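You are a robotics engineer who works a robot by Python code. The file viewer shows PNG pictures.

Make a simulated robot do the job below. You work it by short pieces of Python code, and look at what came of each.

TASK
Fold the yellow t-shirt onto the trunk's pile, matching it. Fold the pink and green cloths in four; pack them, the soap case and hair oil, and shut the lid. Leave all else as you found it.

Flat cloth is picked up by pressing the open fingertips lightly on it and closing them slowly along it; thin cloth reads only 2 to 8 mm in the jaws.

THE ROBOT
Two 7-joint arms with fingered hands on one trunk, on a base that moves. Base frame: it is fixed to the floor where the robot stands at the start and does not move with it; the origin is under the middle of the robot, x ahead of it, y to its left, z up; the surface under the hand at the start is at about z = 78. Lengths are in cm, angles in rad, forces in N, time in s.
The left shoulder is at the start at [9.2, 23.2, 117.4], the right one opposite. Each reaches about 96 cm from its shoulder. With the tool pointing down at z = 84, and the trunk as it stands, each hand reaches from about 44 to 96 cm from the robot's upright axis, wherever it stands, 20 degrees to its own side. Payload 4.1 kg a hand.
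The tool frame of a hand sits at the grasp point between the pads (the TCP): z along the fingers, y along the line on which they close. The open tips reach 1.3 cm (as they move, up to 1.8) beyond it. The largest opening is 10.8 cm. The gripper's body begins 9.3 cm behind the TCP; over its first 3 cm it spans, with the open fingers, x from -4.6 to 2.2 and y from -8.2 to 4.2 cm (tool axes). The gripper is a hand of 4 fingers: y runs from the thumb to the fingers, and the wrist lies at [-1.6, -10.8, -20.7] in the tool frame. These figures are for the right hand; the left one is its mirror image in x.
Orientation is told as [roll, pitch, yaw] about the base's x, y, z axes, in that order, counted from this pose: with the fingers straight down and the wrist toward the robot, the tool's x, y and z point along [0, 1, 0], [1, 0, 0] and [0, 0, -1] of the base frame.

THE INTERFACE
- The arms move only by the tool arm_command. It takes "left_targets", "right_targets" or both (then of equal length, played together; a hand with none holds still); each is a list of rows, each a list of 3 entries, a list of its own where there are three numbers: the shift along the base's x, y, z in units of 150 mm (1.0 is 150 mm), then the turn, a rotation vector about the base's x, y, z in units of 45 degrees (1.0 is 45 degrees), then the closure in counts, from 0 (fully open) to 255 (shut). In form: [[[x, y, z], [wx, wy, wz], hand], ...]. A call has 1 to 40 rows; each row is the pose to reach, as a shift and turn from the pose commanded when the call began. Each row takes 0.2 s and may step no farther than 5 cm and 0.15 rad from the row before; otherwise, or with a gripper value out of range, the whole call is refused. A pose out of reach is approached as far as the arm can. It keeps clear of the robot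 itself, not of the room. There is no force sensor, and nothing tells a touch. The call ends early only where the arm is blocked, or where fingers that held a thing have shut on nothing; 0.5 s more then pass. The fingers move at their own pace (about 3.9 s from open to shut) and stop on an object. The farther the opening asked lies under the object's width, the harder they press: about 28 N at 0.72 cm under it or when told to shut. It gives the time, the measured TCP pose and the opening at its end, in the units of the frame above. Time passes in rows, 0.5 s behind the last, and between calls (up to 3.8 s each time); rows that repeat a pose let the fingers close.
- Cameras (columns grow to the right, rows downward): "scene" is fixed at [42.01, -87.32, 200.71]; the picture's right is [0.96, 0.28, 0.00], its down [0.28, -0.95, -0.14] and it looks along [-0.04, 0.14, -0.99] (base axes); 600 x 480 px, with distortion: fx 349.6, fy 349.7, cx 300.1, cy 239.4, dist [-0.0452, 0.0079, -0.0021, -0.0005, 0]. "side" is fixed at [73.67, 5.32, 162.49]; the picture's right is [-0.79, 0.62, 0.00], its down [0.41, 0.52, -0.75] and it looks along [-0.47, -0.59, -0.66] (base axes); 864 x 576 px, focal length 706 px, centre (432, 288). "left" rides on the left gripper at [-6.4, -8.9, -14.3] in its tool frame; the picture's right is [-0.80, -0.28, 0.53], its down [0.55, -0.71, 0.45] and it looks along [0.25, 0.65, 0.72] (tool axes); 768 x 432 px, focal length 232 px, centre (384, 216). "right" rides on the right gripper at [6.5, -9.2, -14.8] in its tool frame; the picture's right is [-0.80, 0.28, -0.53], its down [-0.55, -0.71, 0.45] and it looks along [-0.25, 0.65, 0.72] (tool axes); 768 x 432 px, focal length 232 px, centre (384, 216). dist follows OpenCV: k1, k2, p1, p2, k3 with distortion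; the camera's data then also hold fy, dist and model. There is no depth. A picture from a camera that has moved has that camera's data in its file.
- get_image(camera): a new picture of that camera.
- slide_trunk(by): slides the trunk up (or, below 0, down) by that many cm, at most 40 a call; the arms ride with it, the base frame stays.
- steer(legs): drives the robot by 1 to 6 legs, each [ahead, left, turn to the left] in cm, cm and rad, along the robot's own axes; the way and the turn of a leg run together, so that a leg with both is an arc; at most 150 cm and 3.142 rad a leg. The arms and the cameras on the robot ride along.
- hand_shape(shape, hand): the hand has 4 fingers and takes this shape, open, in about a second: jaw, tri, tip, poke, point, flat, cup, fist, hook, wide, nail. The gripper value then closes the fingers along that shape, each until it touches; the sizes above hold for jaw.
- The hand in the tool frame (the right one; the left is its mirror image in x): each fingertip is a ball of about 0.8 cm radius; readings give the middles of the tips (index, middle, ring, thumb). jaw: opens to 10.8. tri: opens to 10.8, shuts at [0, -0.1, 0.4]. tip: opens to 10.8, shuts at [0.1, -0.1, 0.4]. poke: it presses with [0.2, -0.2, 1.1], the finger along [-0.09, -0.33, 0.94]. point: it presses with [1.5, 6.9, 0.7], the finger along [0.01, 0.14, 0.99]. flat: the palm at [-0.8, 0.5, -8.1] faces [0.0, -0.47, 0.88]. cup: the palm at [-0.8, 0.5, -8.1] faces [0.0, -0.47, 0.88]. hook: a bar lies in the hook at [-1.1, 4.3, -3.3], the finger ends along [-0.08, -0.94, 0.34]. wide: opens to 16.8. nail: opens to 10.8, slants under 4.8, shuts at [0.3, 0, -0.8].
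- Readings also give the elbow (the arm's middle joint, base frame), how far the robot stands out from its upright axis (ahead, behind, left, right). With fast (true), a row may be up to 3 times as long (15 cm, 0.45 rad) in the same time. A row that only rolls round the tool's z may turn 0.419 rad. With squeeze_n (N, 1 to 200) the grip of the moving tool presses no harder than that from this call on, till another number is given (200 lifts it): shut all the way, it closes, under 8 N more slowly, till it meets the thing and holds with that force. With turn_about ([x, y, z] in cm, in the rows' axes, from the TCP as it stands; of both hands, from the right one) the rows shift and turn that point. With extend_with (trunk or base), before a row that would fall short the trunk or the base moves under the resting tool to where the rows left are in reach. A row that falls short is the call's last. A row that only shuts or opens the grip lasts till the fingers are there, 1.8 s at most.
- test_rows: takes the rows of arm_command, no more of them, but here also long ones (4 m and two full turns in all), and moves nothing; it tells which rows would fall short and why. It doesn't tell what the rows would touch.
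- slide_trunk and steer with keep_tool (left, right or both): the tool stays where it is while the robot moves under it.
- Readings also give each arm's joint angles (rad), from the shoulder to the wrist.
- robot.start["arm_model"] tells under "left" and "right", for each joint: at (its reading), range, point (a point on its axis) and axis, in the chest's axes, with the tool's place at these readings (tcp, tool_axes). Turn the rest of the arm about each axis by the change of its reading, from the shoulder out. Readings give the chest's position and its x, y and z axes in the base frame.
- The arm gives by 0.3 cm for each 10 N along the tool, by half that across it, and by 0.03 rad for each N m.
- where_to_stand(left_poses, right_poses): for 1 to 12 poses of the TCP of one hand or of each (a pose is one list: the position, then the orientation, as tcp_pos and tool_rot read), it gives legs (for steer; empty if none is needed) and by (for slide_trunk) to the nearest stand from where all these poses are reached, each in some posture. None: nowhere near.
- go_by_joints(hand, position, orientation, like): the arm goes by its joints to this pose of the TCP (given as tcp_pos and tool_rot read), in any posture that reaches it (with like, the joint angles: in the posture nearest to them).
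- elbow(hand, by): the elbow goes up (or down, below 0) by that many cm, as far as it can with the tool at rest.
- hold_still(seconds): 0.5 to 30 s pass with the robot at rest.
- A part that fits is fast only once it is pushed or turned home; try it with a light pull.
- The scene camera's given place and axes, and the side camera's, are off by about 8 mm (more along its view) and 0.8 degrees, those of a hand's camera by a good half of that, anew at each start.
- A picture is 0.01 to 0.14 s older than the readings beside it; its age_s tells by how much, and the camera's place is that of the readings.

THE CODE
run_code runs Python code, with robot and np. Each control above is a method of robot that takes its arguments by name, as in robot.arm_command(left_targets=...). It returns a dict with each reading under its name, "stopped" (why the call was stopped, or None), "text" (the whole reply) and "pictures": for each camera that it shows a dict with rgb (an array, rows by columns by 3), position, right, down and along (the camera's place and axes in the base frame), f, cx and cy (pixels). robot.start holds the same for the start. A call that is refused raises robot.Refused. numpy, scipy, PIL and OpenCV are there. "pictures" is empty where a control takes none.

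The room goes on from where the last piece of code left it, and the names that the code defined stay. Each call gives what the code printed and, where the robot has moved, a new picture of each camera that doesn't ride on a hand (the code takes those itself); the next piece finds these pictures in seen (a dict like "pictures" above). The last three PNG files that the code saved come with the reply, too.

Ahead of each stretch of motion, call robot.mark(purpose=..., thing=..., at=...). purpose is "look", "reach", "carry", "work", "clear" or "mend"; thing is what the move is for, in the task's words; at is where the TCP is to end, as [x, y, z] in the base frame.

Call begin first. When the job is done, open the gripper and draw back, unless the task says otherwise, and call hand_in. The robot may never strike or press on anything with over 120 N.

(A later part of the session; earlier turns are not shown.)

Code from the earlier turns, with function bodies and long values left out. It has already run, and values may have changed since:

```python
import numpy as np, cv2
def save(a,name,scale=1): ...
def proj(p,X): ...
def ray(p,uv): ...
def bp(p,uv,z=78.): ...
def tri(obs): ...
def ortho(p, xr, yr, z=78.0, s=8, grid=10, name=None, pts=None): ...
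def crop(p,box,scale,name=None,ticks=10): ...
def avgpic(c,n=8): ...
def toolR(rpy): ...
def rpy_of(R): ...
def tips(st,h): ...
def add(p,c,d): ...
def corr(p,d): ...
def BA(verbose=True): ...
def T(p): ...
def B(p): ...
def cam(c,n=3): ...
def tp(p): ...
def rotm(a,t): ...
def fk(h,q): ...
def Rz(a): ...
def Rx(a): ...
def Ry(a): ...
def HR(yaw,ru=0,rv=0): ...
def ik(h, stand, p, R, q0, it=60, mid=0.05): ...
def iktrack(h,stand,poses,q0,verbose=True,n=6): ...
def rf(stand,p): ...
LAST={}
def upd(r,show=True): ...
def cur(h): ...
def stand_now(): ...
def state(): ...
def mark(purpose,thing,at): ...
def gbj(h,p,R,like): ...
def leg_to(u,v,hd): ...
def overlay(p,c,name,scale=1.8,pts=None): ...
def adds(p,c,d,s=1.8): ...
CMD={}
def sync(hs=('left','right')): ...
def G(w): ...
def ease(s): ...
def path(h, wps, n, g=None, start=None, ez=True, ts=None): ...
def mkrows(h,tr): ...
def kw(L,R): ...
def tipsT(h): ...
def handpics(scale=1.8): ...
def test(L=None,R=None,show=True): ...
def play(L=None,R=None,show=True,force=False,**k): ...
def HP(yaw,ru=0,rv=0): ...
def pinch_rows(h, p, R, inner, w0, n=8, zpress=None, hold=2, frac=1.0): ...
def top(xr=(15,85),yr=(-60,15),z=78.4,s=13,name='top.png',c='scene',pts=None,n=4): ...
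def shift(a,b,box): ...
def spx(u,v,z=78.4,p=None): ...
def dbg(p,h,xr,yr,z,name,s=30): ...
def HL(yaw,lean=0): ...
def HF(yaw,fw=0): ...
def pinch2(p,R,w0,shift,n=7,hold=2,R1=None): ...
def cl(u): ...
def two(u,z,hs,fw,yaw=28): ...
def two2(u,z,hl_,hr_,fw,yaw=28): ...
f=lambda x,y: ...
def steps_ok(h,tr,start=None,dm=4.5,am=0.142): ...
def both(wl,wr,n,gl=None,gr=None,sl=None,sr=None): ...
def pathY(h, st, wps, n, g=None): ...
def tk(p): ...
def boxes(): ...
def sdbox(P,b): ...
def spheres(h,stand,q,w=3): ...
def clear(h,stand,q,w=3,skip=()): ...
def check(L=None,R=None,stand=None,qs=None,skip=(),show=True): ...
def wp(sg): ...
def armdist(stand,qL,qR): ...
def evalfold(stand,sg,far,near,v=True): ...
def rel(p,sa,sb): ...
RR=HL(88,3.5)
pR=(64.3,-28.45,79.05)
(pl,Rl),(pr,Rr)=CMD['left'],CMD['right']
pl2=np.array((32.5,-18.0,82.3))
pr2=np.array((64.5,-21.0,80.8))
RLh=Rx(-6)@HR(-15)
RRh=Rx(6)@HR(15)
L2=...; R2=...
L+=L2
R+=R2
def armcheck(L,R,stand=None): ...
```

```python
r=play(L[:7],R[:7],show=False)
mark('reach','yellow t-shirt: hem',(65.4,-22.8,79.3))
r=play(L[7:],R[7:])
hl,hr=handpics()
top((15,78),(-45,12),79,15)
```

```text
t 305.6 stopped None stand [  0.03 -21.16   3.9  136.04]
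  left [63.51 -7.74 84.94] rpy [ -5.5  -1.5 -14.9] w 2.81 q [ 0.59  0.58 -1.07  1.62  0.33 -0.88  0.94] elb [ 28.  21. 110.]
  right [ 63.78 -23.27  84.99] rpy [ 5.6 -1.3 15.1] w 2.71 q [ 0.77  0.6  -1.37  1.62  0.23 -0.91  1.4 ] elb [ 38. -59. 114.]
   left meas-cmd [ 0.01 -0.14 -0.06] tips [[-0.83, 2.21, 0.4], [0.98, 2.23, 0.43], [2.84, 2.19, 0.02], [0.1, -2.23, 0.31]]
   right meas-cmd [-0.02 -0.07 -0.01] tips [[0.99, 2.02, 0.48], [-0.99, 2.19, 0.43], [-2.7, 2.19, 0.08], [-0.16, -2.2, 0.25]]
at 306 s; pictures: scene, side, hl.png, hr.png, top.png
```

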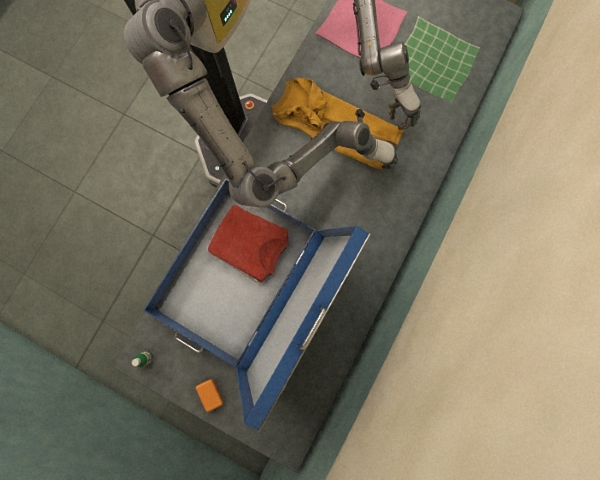

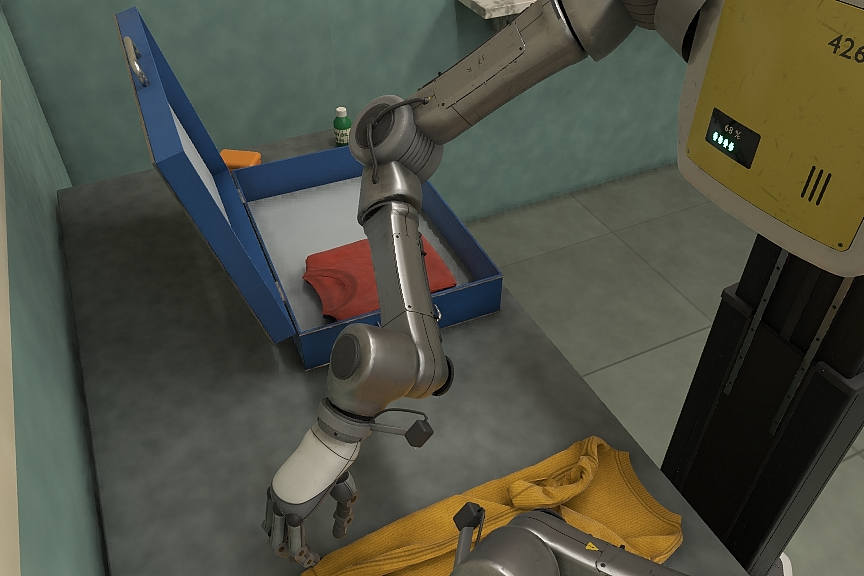

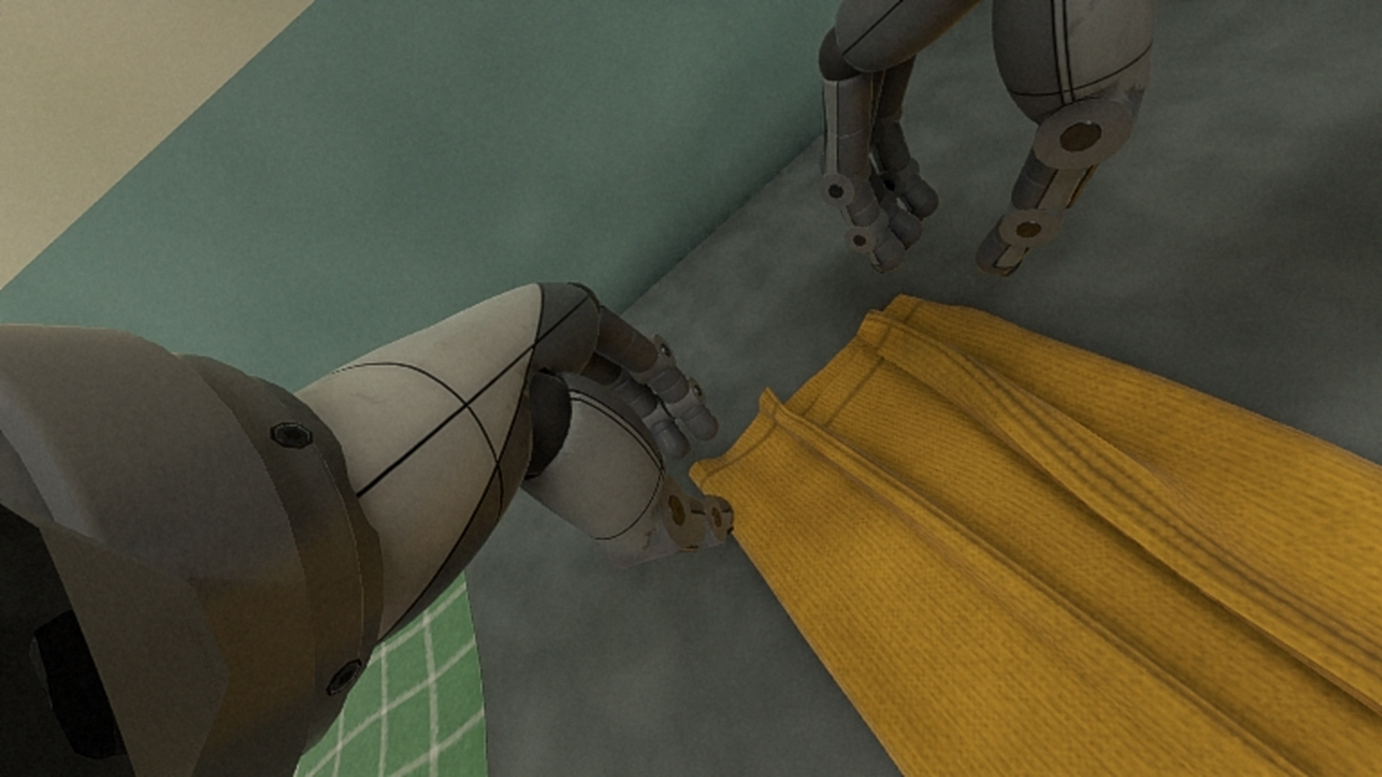

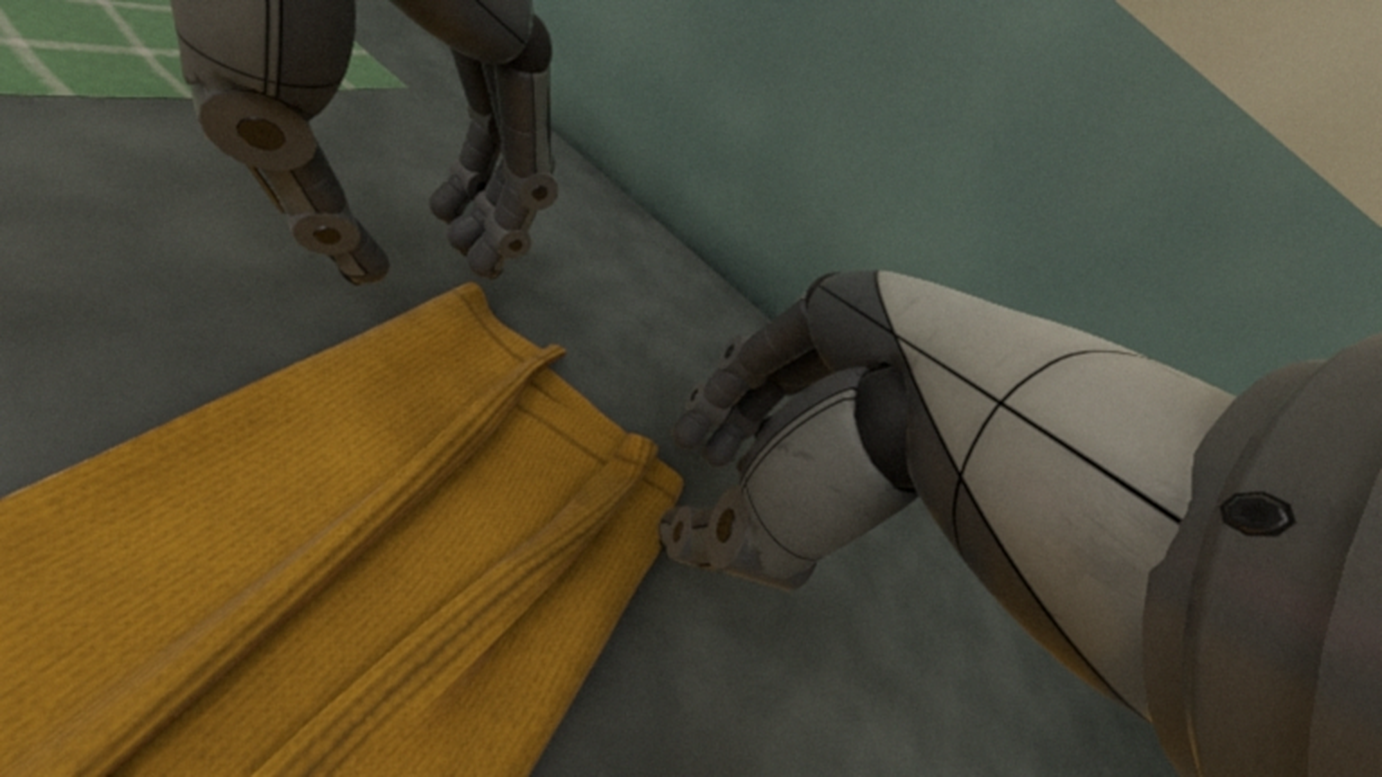

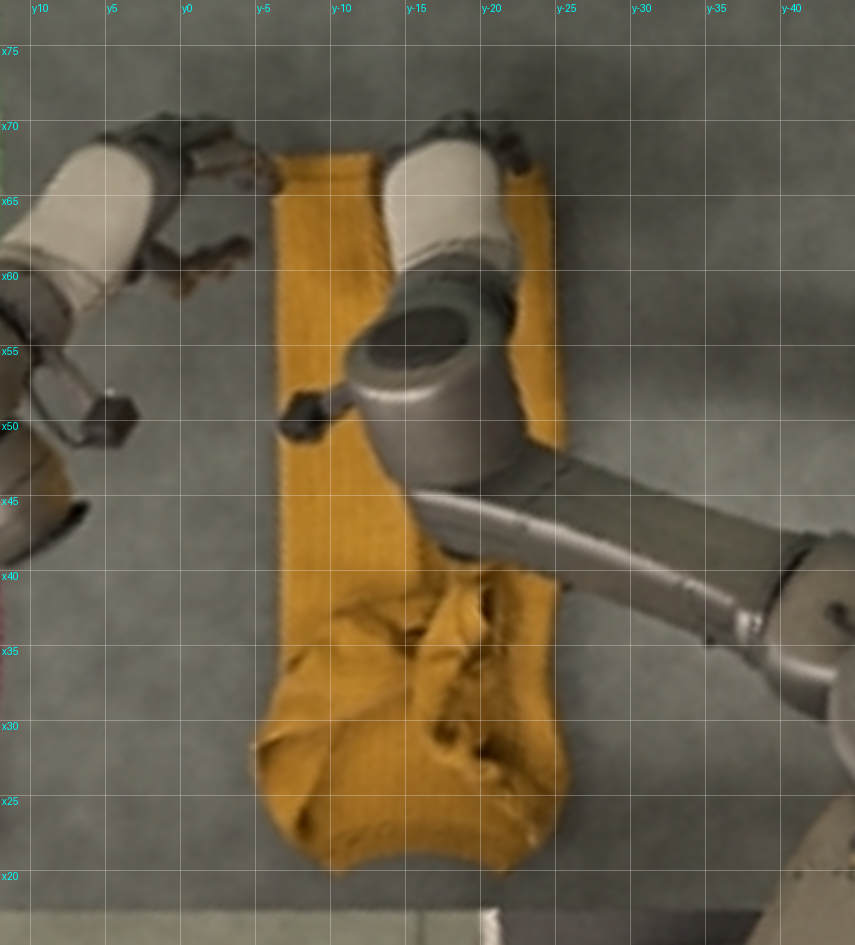

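```python
s=tp(cam('side',8)); crop(s,(480,425,700,576),6,'side.png',20)
sc=tp(cam('scene',8)); ortho(sc,(16,44),(-30,-2),80,34,2,'c3.png')
for n,a,b in [('Lc',(690,468),(472,284)),('Lseam',(767,389),(563,350)),('Rseam',(870,311),(640,435)),('Rc',(903,294),(683,482))]:
    print(n,tri([(hl,f(*a)),(hr,f(*b))]))
ortho(hl,(54,72),(-28,-2),78.7,40,2,'dl.png')
```

```text
Lc (array([67.94, -6.54, 79.24]), [0.08874644826509774, 0.08874644826510313])
Lseam (array([ 68.06, -13.41,  80.03]), [0.011238295322402352, 0.011238295322410692])
Rseam (array([ 66.  , -20.19,  81.78]), [0.05263659149187713, 0.052636591491891836])
Rc (array([ 67.64, -23.96,  78.58]), [0.011720809872652447, 0.011720809872658418])
at 306 s; pictures: side.png, c3.png, dl.png
```

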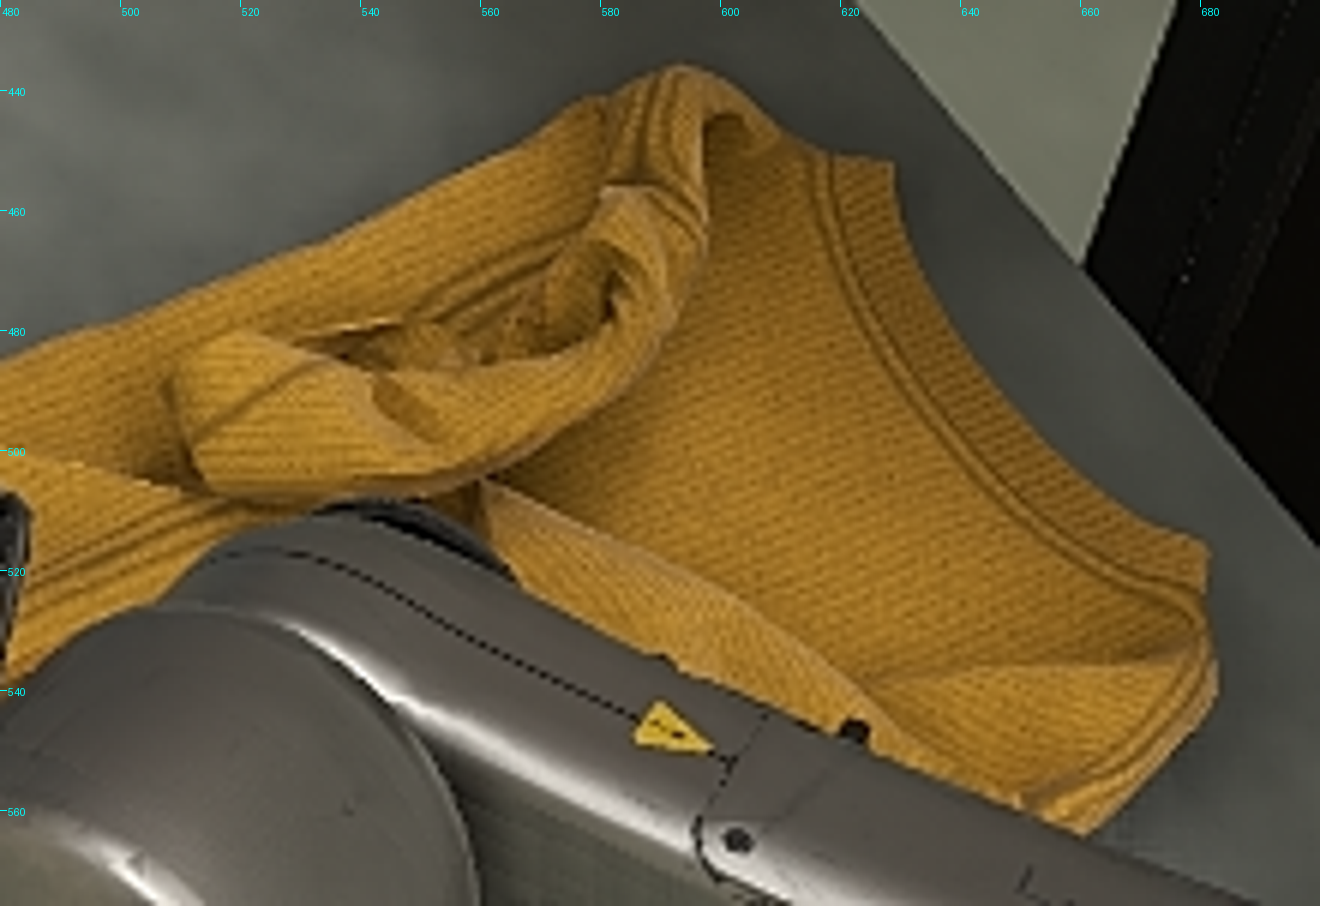

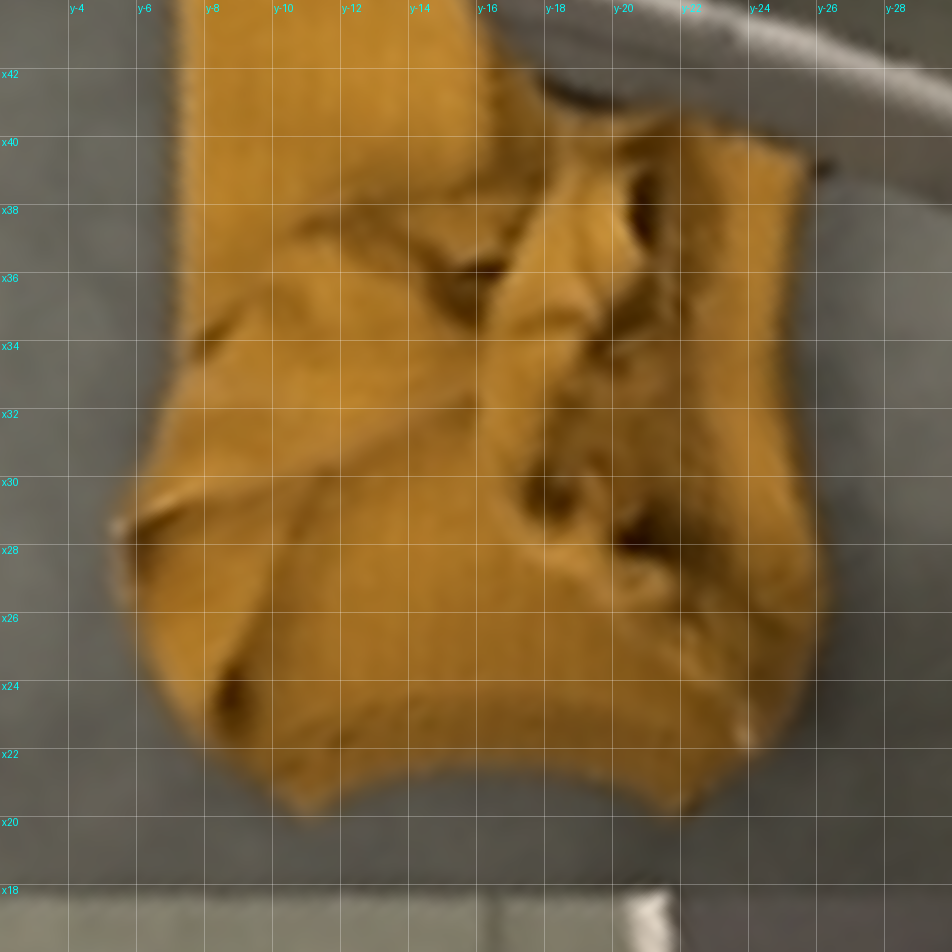

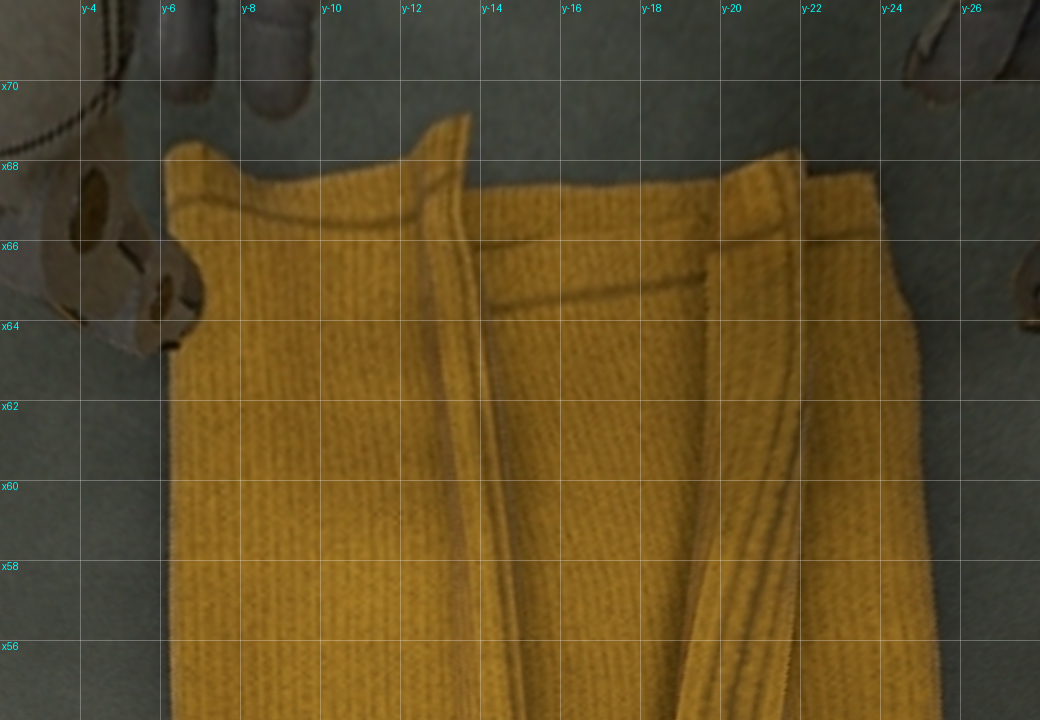

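```python
RLh=Rx(-6)@HR(-16); RRh=Rx(6)@HR(16)
pL=(65.1,-8.2,79.2); pR=(65.0,-22.0,79.2)
L,R=both([((65,-8.1,82.5),RLh),(pL,RLh)],[((64.9,-22.4,83),RRh),(pR,RRh)],6)
L+=pinch2(pL,RLh,2.8,-1.2,n=8); R+=pinch2(pR,RRh,2.8,-1.2,n=8)
test(L,R); armcheck(L,R); r=play(L,R,squeeze_n=14)
if LAST['left_width']>.6 and LAST['right_width']>.6:
    mark('work','yellow t-shirt: fold the hem up to the collar',(25.5,-22.5,83))
    L,R=both([((63.5,-8.2,82),RLh),((61.8,-8.1,86),Rx(-6)@HL(-16,4))],[((63.4,-22.3,82),RRh),((61.7,-22.4,86),Rx(6)@HL(16,4))],5)
    r=play(L,R)
hl,hr=handpics()
```

```text
TEST: every row is in reach
 arms (4.7, 'cam', 'cam', 4)
t 309.9 stopped None stand [  0.03 -21.16   3.9  136.11]
  left [64.06 -8.08 79.44] rpy [ -5.8  -2.  -15.7] w 0.88 q [ 0.57  0.51 -1.1   1.42  0.29 -0.72  0.92] elb [ 28.  19. 108.]
  right [ 63.97 -22.3   79.49] rpy [ 5.9 -1.9 15.9] w 0.94 q [ 0.72  0.51 -1.39  1.43  0.15 -0.78  1.41] elb [ 36. -56. 111.]
   left meas-cmd [ 0.12 -0.21  0.24] tips [[-0.81, 1.11, 0.4], [0.93, 1.12, 0.34], [2.78, 0.82, -0.01], [-0.15, -0.3, 0.05]]
   right meas-cmd [0.13 0.03 0.29] tips [[0.9, 1.13, 0.36], [-0.98, 1.25, 0.47], [-2.73, 0.88, 0.05], [0.18, -0.61, 0.12]]
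t 311.4 stopped None stand [  0.03 -21.16   3.9  136.21]
  left [61.77 -8.28 86.02] rpy [ -5.7  -5.6 -15.6] w 0.61 q [ 0.52  0.59 -1.05  1.7   0.21 -0.86  0.98] elb [ 25.  22. 109.]
  right [ 61.71 -22.41  86.07] rpy [ 5.9 -5.6 15.7] w 0.88 q [ 0.71  0.61 -1.36  1.7   0.08 -0.94  1.45] elb [ 36. -59. 113.]
   left meas-cmd [-0.03 -0.18  0.02] tips [[-0.81, 1.11, 0.4], [1.08, 0.85, 0.34], [2.88, 0.63, -0.04], [-0.3, -0.4, 0.15]]
   right meas-cmd [ 0.01 -0.01  0.07] tips [[0.9, 1.13, 0.36], [-0.97, 1.22, 0.33], [-2.74, 0.67, 0.11], [0.18, -0.61, 0.12]]
at 311 s; pictures: scene, side, hl.png, hr.png
```

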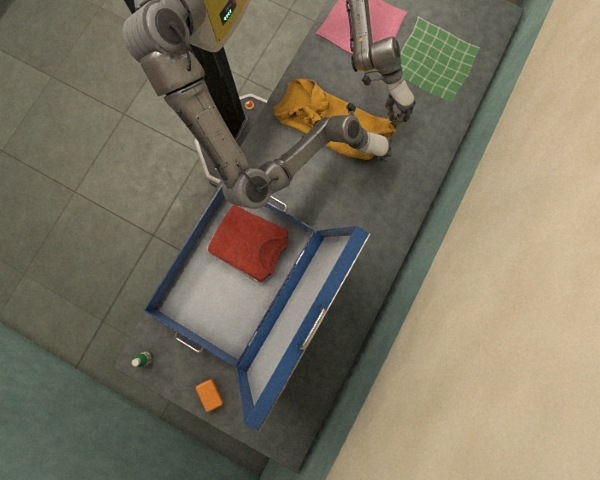

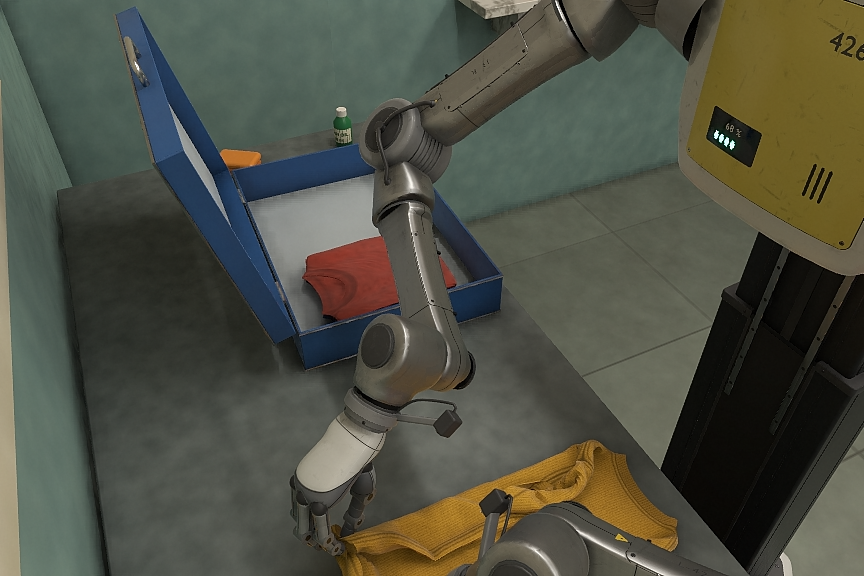

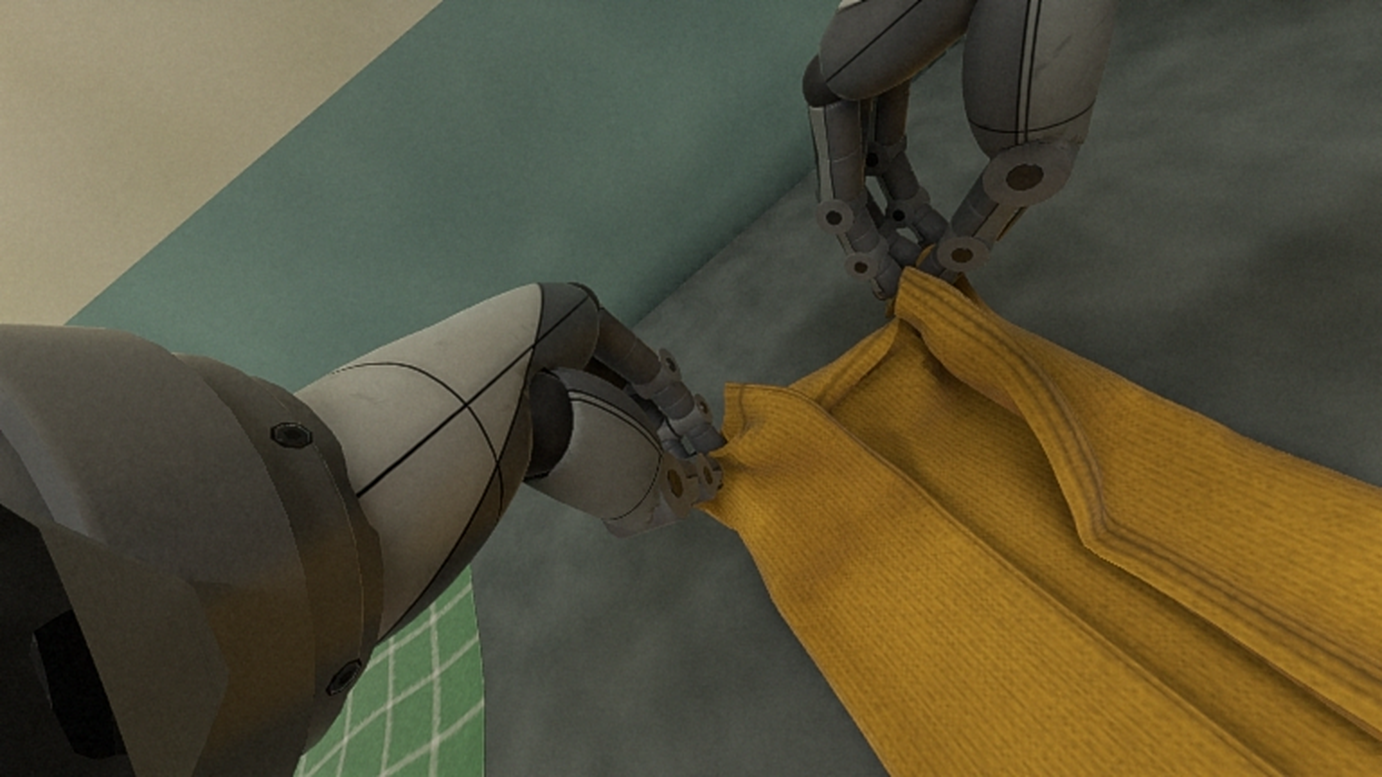

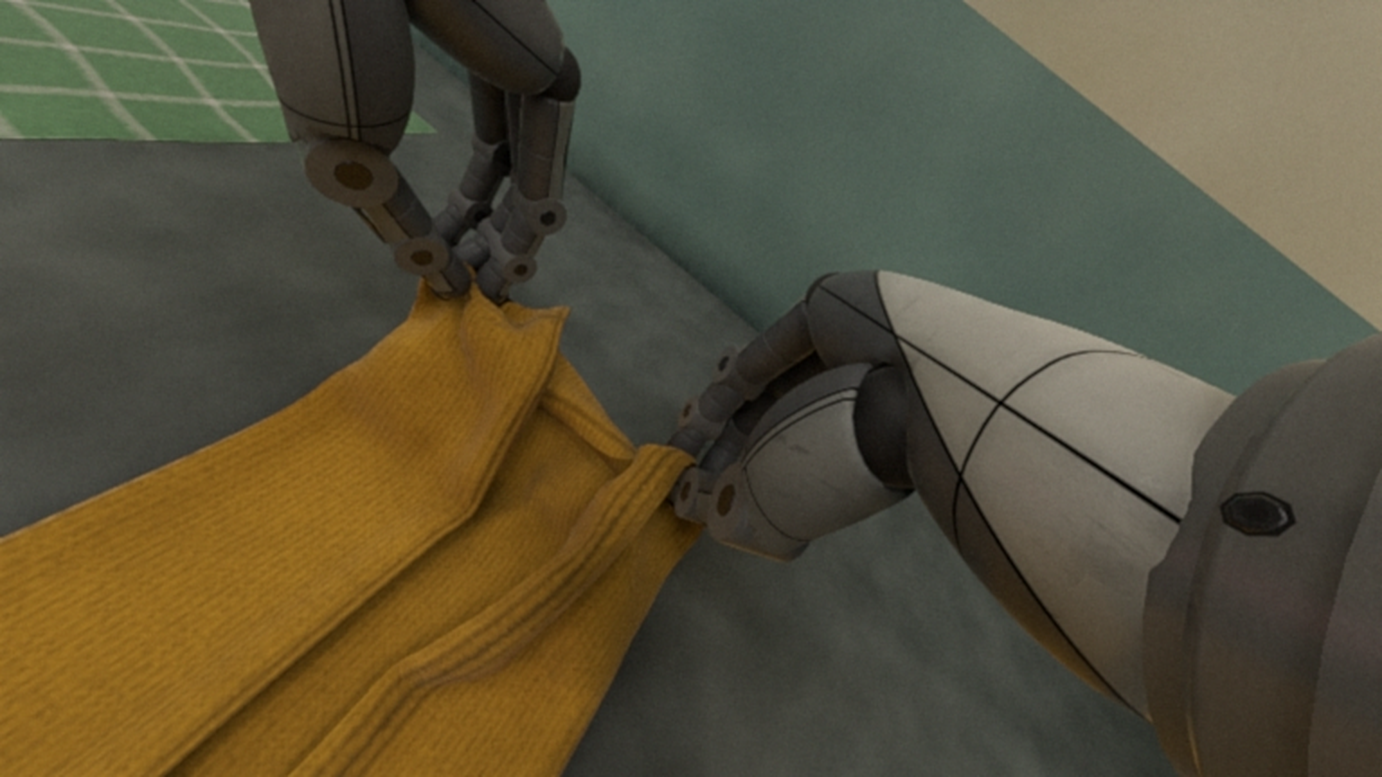

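```python
def HS(sg,yaw,lean,out=6): return Rx(-sg*out)@HL(-sg*yaw,lean)
def two(wps,n,vc,hw,**k):
    W=lambda sg:[((u,vc+sg*(hw if len(w)<5 else w[4]),z),HS(sg,y,l)) for w in wps for (u,z,y,l) in [w[:4]]]
    return both(W(1),W(-1),n,**k)
L,R=two([(58,92.3,16,9),(52,96.3,16,13)],6,-15.35,7.25)
r=play(L,R,show=False)
upd(robot.steer(legs=[leg_to(-13,-21.2,3.9)])); sync()
print(cur('left')[0],cur('right')[0])
L,R=two([(32.5,92.3,16,18),(27.5,86.5,16,21)],6,-15.5,7.25)
test(L,R); check(L,R); r=play(L,R)
hl,hr=handpics()
top((15,60),(-35,5),80,20)
```

```text
t 315.1 stopped None stand [-13.01 -20.88   3.68 136.13]
  left [39.1  -8.18 96.27] rpy [ -5.9 -14.6 -14.6] w 0.61 q [ 0.34  0.73 -1.01  2.19 -0.04 -1.07  1.09] elb [  5.  27. 108.]
  right [ 39.11 -22.62  96.32] rpy [  5.9 -14.3  14.7] w 0.84 q [ 0.61  0.71 -1.36  2.17 -0.17 -1.29  1.52] elb [ 20. -64. 112.]
[39.1  -8.18 96.27] [ 39.11 -22.62  96.32]
TEST: every row is in reach
 check left (13.0, 'palm', 'table', 5) min|q6| 0.69 end q [-0.12  0.65 -0.99  2.03 -0.67 -0.69  1.25] elb [-12.  24. 104.] err 0.0
 check right (13.0, 'palm', 'table', 5) min|q6| 1.22 end q [ 0.3   0.64 -1.53  1.99 -0.76 -1.22  1.73] elb [  9. -64. 105.] err 0.0
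t 317.6 stopped None stand [-13.   -20.88   3.68 136.12]
  left [27.44 -8.16 86.54] rpy [ -6.4 -22.5 -13.8] w 0.61 q [-0.13  0.65 -0.98  2.04 -0.67 -0.69  1.24] elb [-12.  24. 104.]
  right [ 27.39 -22.75  86.55] rpy [  6.4 -22.3  13.6] w 0.8 q [ 0.31  0.65 -1.54  2.   -0.76 -1.23  1.74] elb [  9. -64. 105.]
   left meas-cmd [-0.06  0.09  0.04] tips [[-0.81, 1.11, 0.4], [1.08, 0.85, 0.34], [2.88, 0.63, -0.04], [-0.26, -0.3, 0.08]]
   right meas-cmd [-0.11  0.    0.05] tips [[0.9, 1.13, 0.36], [-0.97, 1.22, 0.33], [-2.73, 0.62, 0.07], [0.29, -0.52, 0.16]]
at 318 s; pictures: scene, side, hl.png, hr.png, top.png
```

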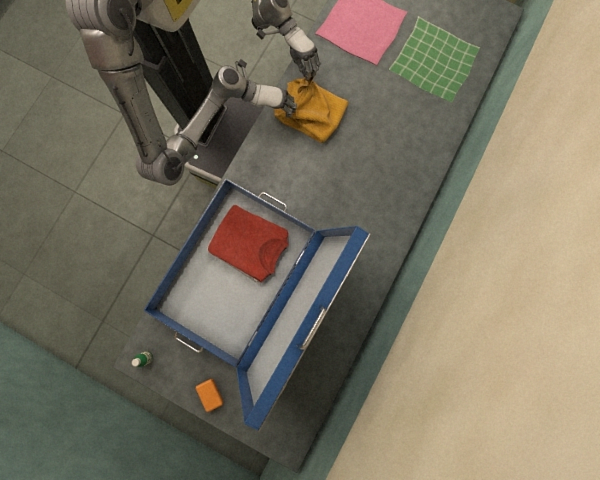

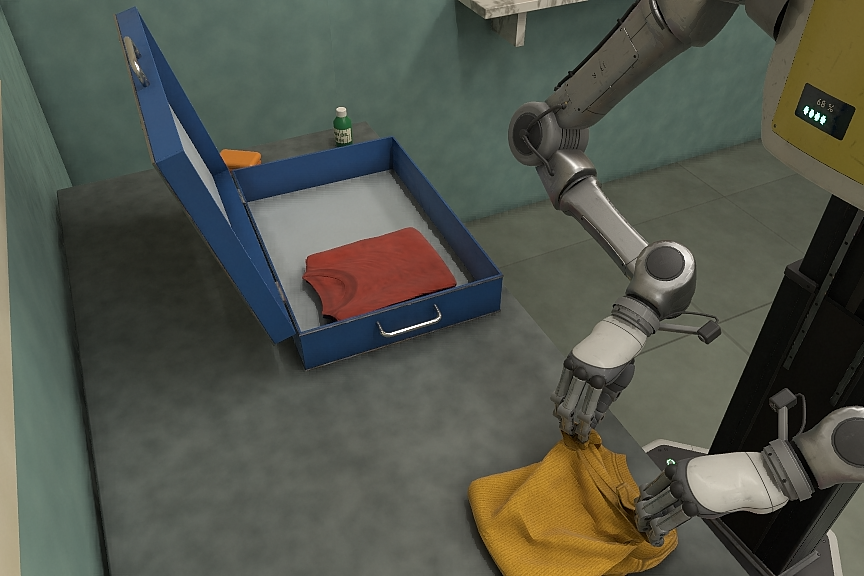

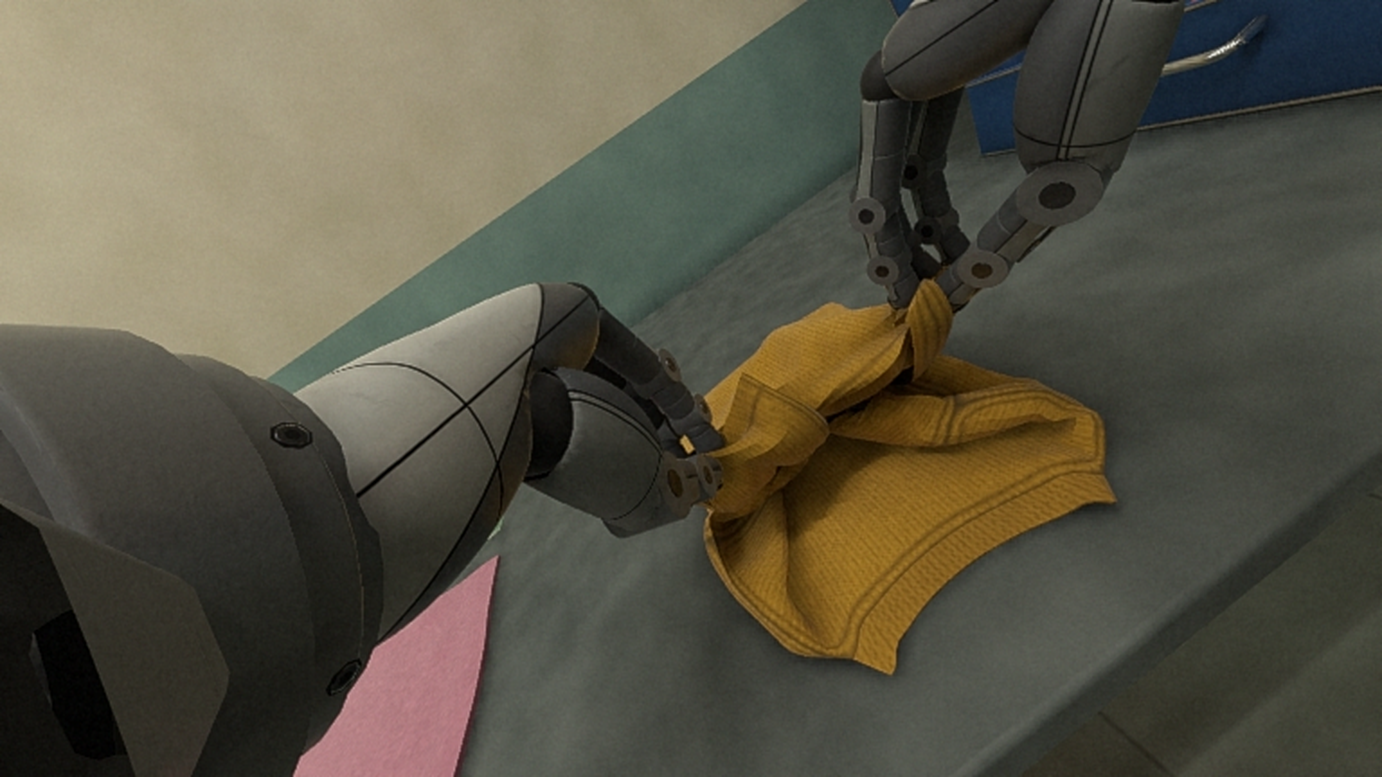

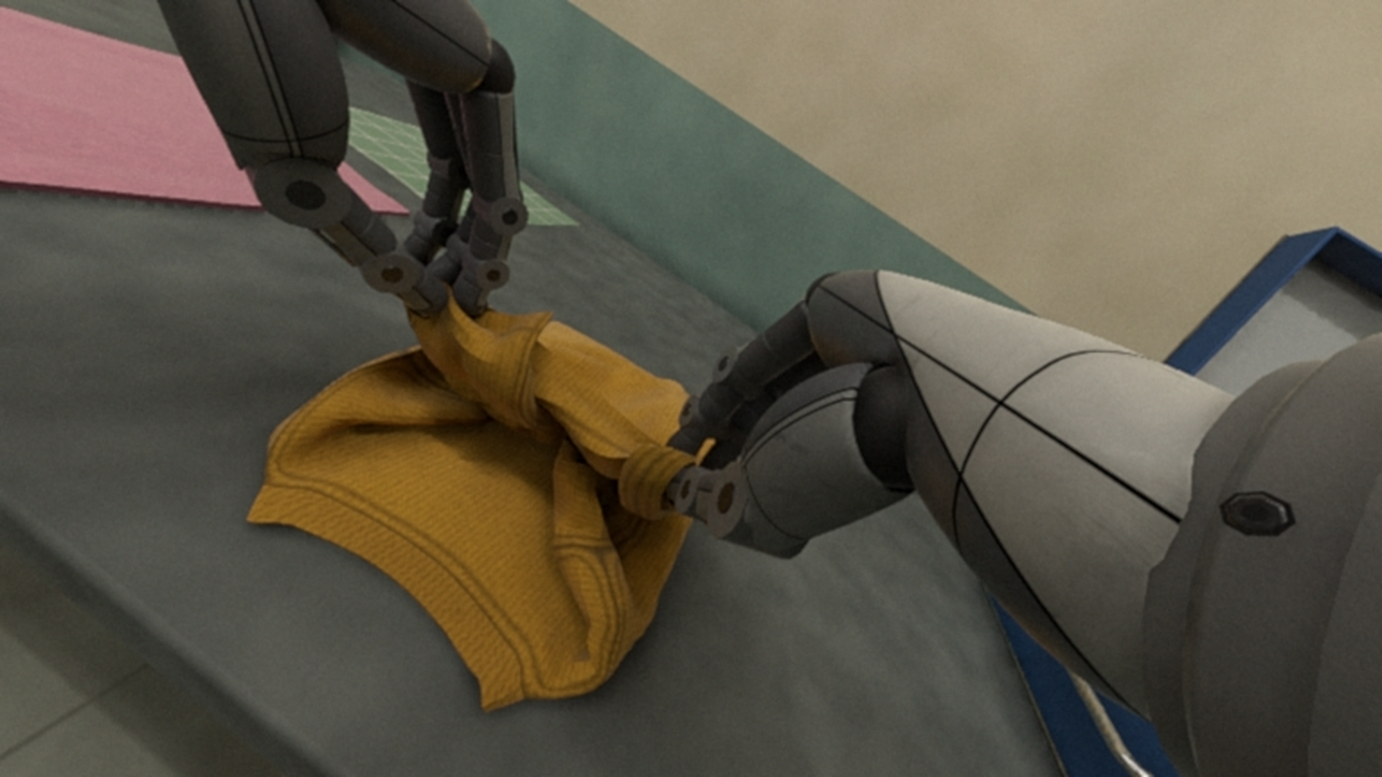

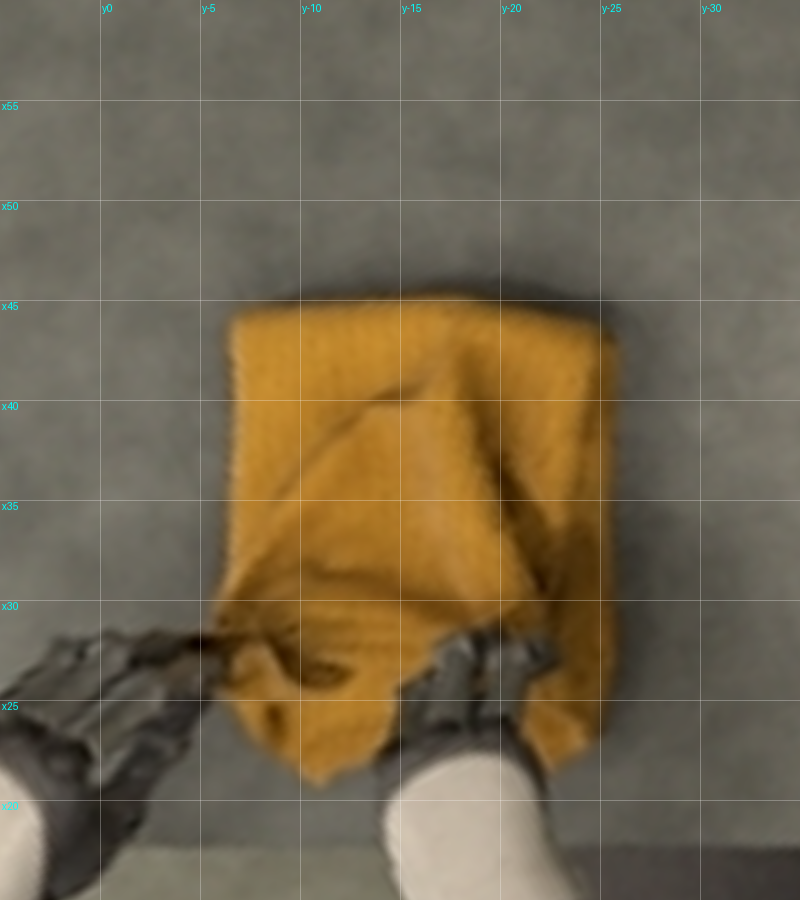

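```python
L,R=two([(25.9,83.8,16,25,7.5),(25.3,82.2,16,28,7.6)],4,-15.5,7.5)
pl,Rl=L[-1][:2]; pr,Rr=R[-1][:2]
L+=[(pl+[-.2,0,0],Rl,G(1.4)),(pl+[-.5,0,.1],Rl,G(2.6))]; R+=[(pr+[-.2,0,0],Rr,G(1.4)),(pr+[-.5,0,.1],Rr,G(2.6))]
r=play(L,R,show=False)
mark('clear','yellow t-shirt',(20,-23,88))
L,R=two([(22,82.9,16,24,7.7),(20.3,84.5,16,18,7.8),(21,88.5,16,10,8)],7,-15.5,7.5,gl=G(2.8),gr=G(2.8))
test(L,R); check(L,R); r=play(L,R)
hl,hr=handpics()
top((15,60),(-35,5),80,20)
```

```text
TEST: every row is in reach
 check left (8.3, 'palm', 'table', 0) min|q6| 0.31 end q [-0.13  0.75 -1.09  2.27 -0.46 -0.96  1.1 ] elb [-12.  27. 106.] err 0.0
 check right (8.3, 'palm', 'table', 0) min|q6| 1.19 end q [ 0.24  0.65 -1.55  2.21 -0.59 -1.37  1.55] elb [  6. -64. 105.] err 0.0
t 322.6 stopped None stand [-12.99 -20.88   3.68 136.11]
  left [20.95 -7.4  88.54] rpy [ -5.6 -11.8 -14.9] w 2.73 q [-0.14  0.74 -1.08  2.28 -0.47 -0.96  1.09] elb [-13.  27. 106.]
  right [ 20.95 -23.53  88.51] rpy [  6.1 -11.8  14.9] w 2.88 q [ 0.25  0.66 -1.56  2.22 -0.6  -1.37  1.56] elb [  7. -64. 105.]
   left meas-cmd [-0.05  0.1   0.04] tips [[-0.91, 2.07, 0.3], [1.03, 2.16, 0.45], [2.74, 2.17, -0.05], [0.13, -2.37, 0.38]]
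   right meas-cmd [-0.05 -0.03  0.01] tips [[0.9, 2.13, 0.38], [-1.03, 2.16, 0.37], [-2.65, 2.18, -0.04], [-0.11, -2.3, 0.35]]
at 323 s; pictures: scene, side, hl.png, hr.png, top.png
```

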